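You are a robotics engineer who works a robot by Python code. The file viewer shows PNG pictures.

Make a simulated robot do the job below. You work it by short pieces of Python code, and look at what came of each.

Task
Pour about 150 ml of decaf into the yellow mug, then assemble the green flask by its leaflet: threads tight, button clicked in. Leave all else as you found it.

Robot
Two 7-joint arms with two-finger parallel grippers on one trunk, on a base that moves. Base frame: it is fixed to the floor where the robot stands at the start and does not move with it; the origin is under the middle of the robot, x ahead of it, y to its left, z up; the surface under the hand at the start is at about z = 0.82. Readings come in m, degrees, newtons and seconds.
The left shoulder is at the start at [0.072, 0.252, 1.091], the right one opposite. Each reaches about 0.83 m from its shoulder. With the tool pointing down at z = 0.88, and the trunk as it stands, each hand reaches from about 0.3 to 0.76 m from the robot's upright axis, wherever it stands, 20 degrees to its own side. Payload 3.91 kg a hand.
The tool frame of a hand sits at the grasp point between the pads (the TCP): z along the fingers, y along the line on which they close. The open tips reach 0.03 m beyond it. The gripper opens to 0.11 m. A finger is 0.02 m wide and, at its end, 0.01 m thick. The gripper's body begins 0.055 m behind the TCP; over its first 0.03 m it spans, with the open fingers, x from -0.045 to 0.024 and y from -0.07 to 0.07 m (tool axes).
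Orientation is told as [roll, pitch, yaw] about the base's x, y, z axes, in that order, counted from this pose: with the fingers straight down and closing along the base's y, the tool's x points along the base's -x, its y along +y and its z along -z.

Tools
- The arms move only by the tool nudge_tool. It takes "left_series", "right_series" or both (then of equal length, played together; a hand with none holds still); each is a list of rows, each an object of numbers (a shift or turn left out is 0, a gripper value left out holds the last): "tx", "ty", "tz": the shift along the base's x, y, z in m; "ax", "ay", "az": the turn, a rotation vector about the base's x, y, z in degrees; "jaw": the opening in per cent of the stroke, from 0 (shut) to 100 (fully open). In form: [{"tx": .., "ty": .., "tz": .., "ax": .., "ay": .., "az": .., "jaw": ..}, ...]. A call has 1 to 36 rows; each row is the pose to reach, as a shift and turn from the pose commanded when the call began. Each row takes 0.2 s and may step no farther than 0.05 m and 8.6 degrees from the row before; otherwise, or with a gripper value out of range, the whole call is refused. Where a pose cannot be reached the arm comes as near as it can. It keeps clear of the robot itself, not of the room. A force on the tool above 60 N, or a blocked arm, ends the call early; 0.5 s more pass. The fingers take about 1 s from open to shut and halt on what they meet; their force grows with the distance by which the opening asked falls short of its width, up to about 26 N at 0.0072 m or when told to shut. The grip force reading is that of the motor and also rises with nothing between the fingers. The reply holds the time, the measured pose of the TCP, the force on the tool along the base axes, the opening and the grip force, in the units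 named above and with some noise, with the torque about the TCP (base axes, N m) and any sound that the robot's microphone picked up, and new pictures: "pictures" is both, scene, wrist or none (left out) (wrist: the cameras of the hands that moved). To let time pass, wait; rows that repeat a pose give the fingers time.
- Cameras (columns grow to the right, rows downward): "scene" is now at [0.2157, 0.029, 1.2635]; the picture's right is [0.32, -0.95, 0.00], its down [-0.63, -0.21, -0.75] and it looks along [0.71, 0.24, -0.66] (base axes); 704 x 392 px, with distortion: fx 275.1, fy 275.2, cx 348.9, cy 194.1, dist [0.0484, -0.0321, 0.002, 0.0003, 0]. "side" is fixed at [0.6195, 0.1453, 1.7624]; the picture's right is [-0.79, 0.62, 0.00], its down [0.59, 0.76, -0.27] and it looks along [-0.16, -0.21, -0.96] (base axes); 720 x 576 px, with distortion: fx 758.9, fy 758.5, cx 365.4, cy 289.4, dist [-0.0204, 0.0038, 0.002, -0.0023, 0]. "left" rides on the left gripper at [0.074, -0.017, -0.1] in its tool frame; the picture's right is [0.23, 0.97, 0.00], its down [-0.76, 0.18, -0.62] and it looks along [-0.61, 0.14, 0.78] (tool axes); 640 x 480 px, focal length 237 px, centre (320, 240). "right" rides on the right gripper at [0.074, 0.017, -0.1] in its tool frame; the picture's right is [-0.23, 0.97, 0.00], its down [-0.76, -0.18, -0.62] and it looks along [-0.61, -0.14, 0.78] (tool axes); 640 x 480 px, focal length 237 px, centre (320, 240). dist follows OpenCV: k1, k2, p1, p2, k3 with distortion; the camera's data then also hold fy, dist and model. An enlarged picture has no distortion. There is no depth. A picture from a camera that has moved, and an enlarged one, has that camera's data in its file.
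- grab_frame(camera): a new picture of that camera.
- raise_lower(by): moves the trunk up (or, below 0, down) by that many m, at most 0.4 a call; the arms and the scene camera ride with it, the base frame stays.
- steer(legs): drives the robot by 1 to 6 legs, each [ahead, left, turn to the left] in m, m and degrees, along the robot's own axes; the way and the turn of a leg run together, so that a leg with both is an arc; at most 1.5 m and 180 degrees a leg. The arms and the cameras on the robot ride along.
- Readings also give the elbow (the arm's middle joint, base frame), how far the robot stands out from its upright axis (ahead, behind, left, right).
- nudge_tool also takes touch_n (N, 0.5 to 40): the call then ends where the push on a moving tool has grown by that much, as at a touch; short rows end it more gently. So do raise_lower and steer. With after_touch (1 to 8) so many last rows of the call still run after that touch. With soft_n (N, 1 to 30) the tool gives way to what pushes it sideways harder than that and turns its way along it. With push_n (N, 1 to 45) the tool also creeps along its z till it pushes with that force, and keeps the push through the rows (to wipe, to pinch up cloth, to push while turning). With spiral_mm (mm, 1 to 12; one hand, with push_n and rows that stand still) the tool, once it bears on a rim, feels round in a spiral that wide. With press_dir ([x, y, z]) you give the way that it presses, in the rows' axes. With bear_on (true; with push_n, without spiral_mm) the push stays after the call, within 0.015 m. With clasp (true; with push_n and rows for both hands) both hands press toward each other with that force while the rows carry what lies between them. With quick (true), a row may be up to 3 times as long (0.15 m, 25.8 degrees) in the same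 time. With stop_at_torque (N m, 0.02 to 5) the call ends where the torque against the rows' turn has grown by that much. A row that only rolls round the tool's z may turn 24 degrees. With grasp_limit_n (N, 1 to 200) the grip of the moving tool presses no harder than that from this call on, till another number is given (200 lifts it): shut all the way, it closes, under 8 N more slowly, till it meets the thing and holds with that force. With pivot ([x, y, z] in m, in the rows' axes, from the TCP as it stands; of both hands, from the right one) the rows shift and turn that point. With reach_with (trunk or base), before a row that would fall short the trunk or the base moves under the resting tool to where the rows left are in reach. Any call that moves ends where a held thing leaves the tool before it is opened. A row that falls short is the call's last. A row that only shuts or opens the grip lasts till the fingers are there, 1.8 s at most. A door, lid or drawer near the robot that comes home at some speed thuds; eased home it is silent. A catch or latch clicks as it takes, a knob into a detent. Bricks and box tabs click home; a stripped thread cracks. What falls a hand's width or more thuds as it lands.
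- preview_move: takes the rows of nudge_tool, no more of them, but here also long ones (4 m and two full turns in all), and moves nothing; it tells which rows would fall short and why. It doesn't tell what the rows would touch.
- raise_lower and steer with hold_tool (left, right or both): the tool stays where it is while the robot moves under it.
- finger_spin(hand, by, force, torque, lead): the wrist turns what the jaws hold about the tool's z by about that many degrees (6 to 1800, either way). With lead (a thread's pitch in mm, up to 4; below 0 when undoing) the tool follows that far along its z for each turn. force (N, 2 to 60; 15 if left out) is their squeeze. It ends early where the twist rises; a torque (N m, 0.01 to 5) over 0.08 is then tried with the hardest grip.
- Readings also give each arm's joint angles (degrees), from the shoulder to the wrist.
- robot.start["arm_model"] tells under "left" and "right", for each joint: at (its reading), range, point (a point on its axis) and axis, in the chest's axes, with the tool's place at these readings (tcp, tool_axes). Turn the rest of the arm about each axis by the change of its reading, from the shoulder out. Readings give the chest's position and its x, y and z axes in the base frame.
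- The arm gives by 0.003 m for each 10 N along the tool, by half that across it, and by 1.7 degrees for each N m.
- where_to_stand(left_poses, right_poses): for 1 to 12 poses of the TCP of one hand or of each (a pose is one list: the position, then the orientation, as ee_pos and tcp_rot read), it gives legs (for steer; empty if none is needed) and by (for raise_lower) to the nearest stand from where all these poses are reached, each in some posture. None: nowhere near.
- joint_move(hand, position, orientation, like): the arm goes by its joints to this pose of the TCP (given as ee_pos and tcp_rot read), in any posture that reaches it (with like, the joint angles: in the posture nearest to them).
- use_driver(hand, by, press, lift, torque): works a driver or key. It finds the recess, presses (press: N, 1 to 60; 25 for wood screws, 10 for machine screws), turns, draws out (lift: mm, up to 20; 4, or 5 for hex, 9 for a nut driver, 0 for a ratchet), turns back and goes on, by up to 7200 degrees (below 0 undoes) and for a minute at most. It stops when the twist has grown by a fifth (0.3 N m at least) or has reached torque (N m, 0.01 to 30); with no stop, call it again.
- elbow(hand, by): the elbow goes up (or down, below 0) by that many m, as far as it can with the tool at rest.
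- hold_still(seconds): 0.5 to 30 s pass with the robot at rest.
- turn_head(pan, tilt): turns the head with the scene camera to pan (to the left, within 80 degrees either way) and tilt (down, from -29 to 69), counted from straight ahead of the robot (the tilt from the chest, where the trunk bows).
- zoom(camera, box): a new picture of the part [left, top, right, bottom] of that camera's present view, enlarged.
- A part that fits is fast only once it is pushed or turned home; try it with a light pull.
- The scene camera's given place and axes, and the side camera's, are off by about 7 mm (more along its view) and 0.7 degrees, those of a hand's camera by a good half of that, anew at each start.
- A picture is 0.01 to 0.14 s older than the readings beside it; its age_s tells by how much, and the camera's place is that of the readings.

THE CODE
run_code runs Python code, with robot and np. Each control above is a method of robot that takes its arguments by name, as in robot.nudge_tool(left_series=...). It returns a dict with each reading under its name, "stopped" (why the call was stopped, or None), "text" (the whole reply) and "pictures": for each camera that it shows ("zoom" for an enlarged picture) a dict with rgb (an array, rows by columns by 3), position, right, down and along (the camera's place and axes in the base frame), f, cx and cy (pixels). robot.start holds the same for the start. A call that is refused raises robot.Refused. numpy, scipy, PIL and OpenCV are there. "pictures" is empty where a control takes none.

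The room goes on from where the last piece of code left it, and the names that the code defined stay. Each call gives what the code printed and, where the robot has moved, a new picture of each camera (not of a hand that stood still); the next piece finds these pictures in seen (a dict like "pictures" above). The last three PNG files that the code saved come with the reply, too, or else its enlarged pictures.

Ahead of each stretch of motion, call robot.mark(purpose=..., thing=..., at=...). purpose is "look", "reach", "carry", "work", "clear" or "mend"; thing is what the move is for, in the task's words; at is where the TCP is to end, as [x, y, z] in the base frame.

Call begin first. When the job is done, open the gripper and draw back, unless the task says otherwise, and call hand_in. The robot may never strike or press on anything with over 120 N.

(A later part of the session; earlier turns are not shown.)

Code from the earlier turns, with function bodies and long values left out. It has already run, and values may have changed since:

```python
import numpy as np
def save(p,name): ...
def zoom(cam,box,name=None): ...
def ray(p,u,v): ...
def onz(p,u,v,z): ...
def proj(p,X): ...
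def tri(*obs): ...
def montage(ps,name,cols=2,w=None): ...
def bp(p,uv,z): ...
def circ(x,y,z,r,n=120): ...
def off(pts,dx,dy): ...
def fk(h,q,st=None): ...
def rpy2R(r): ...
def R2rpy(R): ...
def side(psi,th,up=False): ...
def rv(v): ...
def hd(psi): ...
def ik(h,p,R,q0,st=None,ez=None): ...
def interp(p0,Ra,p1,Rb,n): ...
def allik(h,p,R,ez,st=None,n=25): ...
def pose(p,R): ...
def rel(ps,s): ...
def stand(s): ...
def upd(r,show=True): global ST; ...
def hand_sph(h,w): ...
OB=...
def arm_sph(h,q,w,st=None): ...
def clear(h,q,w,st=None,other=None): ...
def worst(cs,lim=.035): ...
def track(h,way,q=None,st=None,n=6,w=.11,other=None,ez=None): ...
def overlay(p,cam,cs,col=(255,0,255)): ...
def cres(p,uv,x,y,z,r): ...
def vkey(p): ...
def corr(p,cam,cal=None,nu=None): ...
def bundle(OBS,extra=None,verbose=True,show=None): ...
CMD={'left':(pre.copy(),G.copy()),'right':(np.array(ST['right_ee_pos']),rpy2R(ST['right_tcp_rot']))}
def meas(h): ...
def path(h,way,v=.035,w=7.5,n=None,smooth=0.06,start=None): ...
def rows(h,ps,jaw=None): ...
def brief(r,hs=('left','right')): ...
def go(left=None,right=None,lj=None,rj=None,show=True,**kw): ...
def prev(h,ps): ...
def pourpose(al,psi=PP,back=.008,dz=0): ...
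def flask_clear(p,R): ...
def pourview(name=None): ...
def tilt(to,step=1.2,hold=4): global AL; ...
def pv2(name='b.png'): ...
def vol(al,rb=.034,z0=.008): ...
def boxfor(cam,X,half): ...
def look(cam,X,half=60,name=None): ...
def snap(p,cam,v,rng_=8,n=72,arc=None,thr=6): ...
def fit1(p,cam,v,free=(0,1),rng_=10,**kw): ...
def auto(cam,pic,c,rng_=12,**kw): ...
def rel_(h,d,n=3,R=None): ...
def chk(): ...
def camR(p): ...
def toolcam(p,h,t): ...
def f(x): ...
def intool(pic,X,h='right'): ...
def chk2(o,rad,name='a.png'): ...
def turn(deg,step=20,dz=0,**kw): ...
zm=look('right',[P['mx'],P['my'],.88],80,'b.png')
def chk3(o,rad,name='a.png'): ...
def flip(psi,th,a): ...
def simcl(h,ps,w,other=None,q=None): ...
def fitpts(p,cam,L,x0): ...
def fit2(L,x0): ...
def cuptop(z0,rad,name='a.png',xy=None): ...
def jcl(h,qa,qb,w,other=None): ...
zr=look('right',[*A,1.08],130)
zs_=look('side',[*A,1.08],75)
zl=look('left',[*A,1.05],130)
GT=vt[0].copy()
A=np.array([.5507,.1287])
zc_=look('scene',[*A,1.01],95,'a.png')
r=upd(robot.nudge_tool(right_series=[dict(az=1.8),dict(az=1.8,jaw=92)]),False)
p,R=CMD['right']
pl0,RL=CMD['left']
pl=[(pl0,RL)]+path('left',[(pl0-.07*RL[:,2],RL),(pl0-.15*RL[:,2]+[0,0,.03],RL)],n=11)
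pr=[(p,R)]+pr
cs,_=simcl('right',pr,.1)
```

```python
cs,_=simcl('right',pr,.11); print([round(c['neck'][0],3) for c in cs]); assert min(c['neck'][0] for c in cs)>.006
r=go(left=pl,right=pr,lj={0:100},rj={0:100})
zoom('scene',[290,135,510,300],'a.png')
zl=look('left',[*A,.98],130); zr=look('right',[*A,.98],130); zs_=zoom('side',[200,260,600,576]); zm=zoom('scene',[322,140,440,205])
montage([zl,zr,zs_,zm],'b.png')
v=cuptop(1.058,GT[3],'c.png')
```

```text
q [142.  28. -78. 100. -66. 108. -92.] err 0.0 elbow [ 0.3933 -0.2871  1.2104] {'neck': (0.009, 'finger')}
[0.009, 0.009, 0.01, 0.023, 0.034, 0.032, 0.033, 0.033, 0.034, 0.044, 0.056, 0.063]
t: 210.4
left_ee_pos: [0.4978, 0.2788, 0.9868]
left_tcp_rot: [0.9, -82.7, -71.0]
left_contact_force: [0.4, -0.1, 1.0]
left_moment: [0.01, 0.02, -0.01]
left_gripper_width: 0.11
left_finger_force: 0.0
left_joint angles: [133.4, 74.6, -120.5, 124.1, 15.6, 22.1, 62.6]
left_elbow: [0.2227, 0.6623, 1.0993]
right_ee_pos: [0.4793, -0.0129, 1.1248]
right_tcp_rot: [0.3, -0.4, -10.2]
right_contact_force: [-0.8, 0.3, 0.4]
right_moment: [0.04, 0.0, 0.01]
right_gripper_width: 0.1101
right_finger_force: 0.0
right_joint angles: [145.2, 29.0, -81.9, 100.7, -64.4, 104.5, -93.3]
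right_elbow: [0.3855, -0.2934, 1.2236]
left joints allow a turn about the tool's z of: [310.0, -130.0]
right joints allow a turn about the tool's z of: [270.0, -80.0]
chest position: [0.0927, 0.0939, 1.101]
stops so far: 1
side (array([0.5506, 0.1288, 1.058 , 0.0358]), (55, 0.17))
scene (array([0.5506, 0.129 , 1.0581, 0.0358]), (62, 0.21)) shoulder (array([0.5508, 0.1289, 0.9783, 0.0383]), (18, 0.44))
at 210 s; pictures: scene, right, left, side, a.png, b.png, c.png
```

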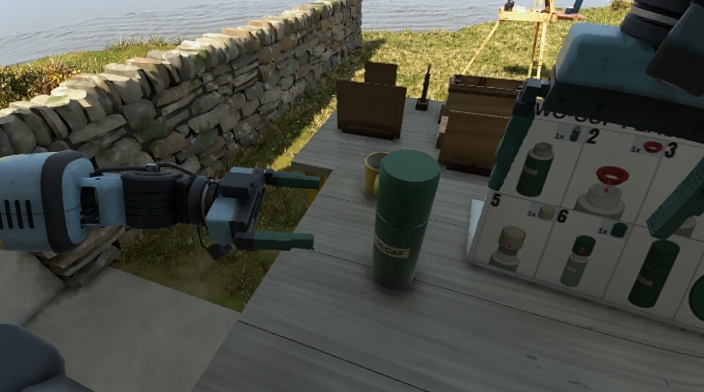

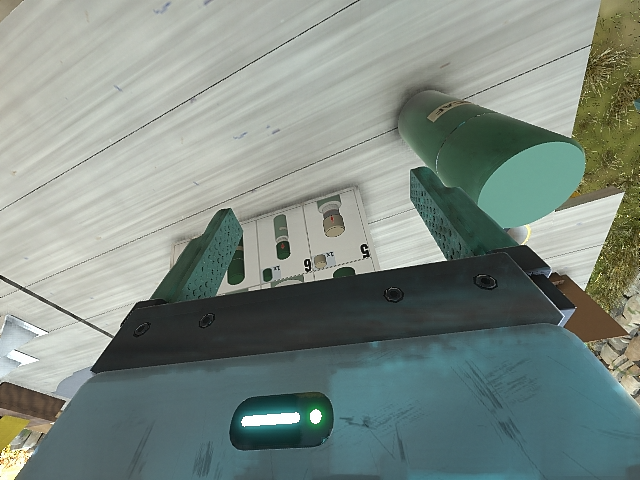

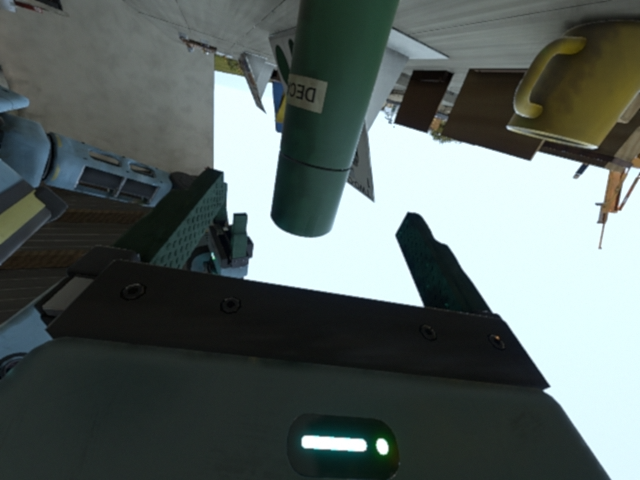

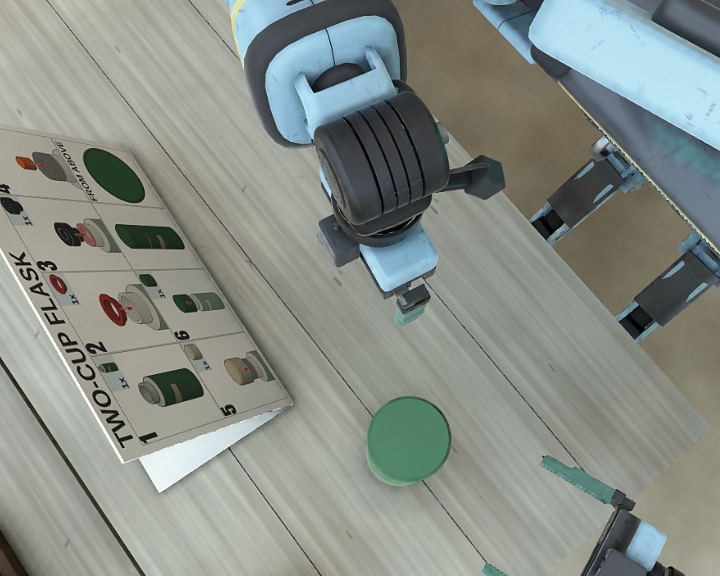

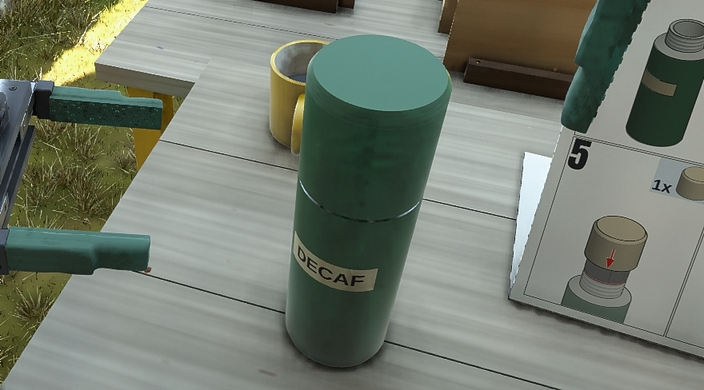

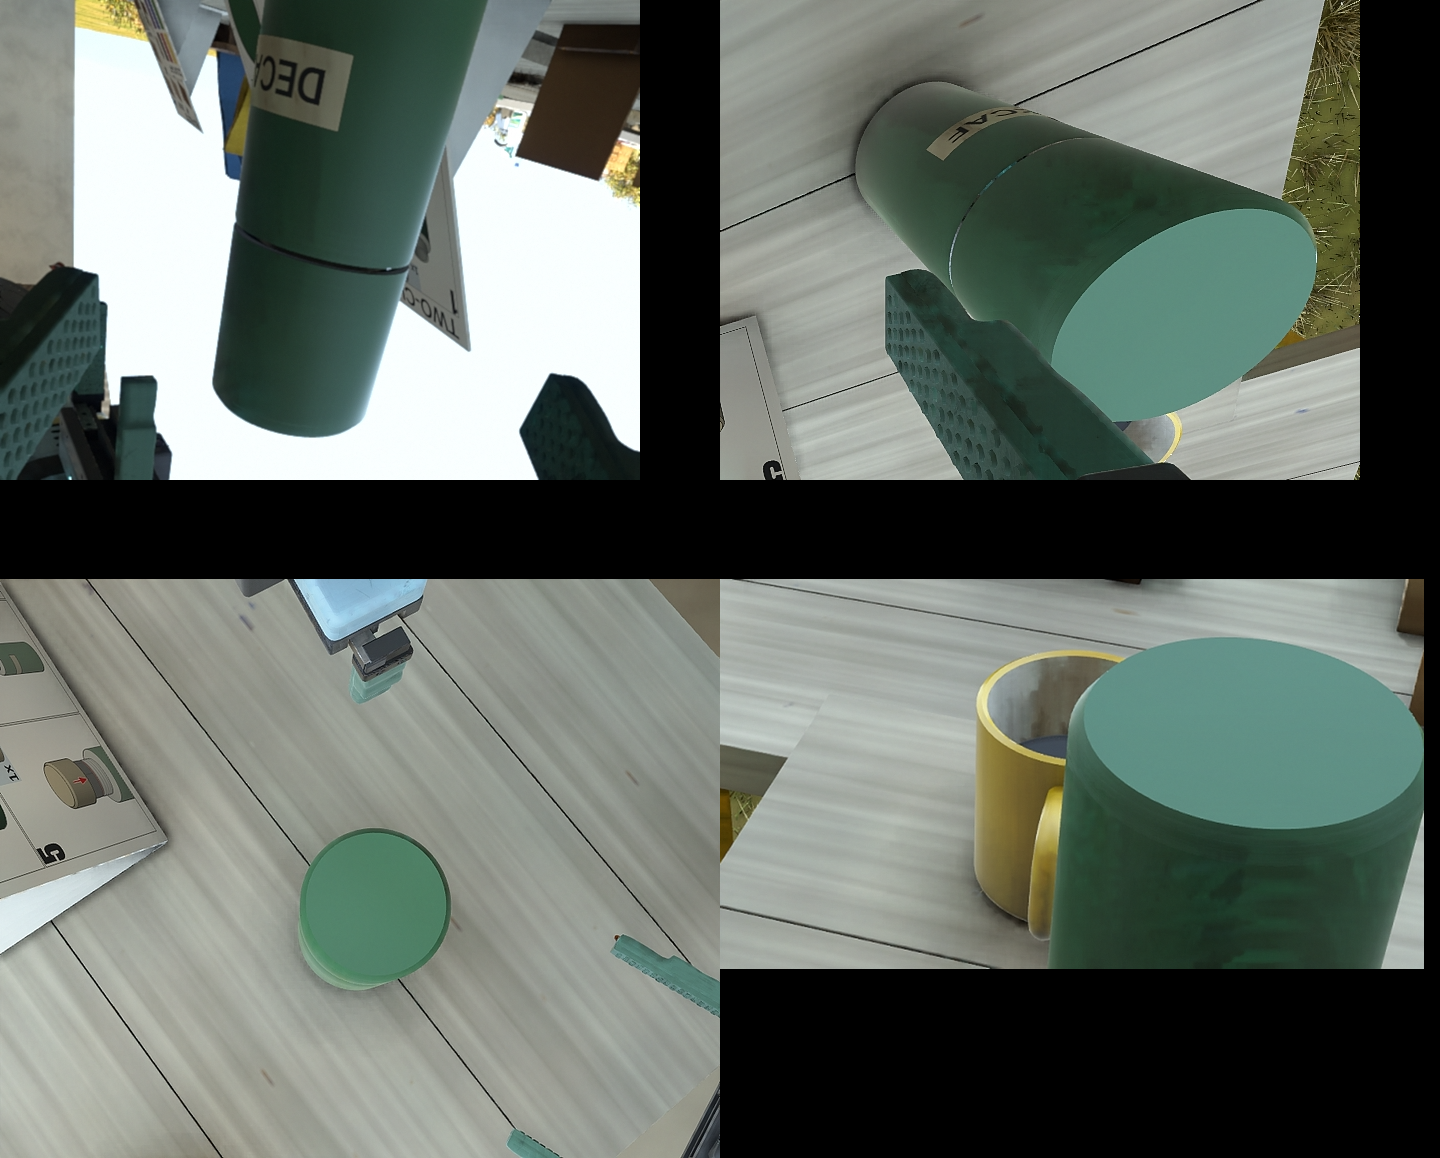

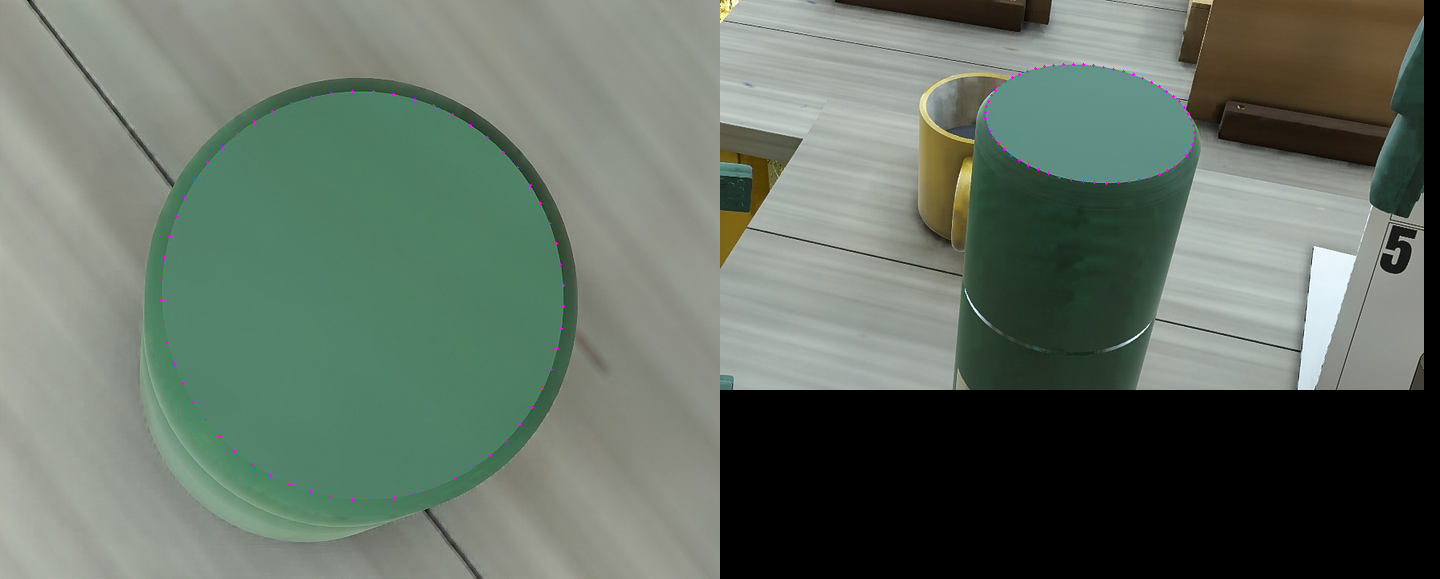

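Request:
hand_in()

```text
Handed in.
```

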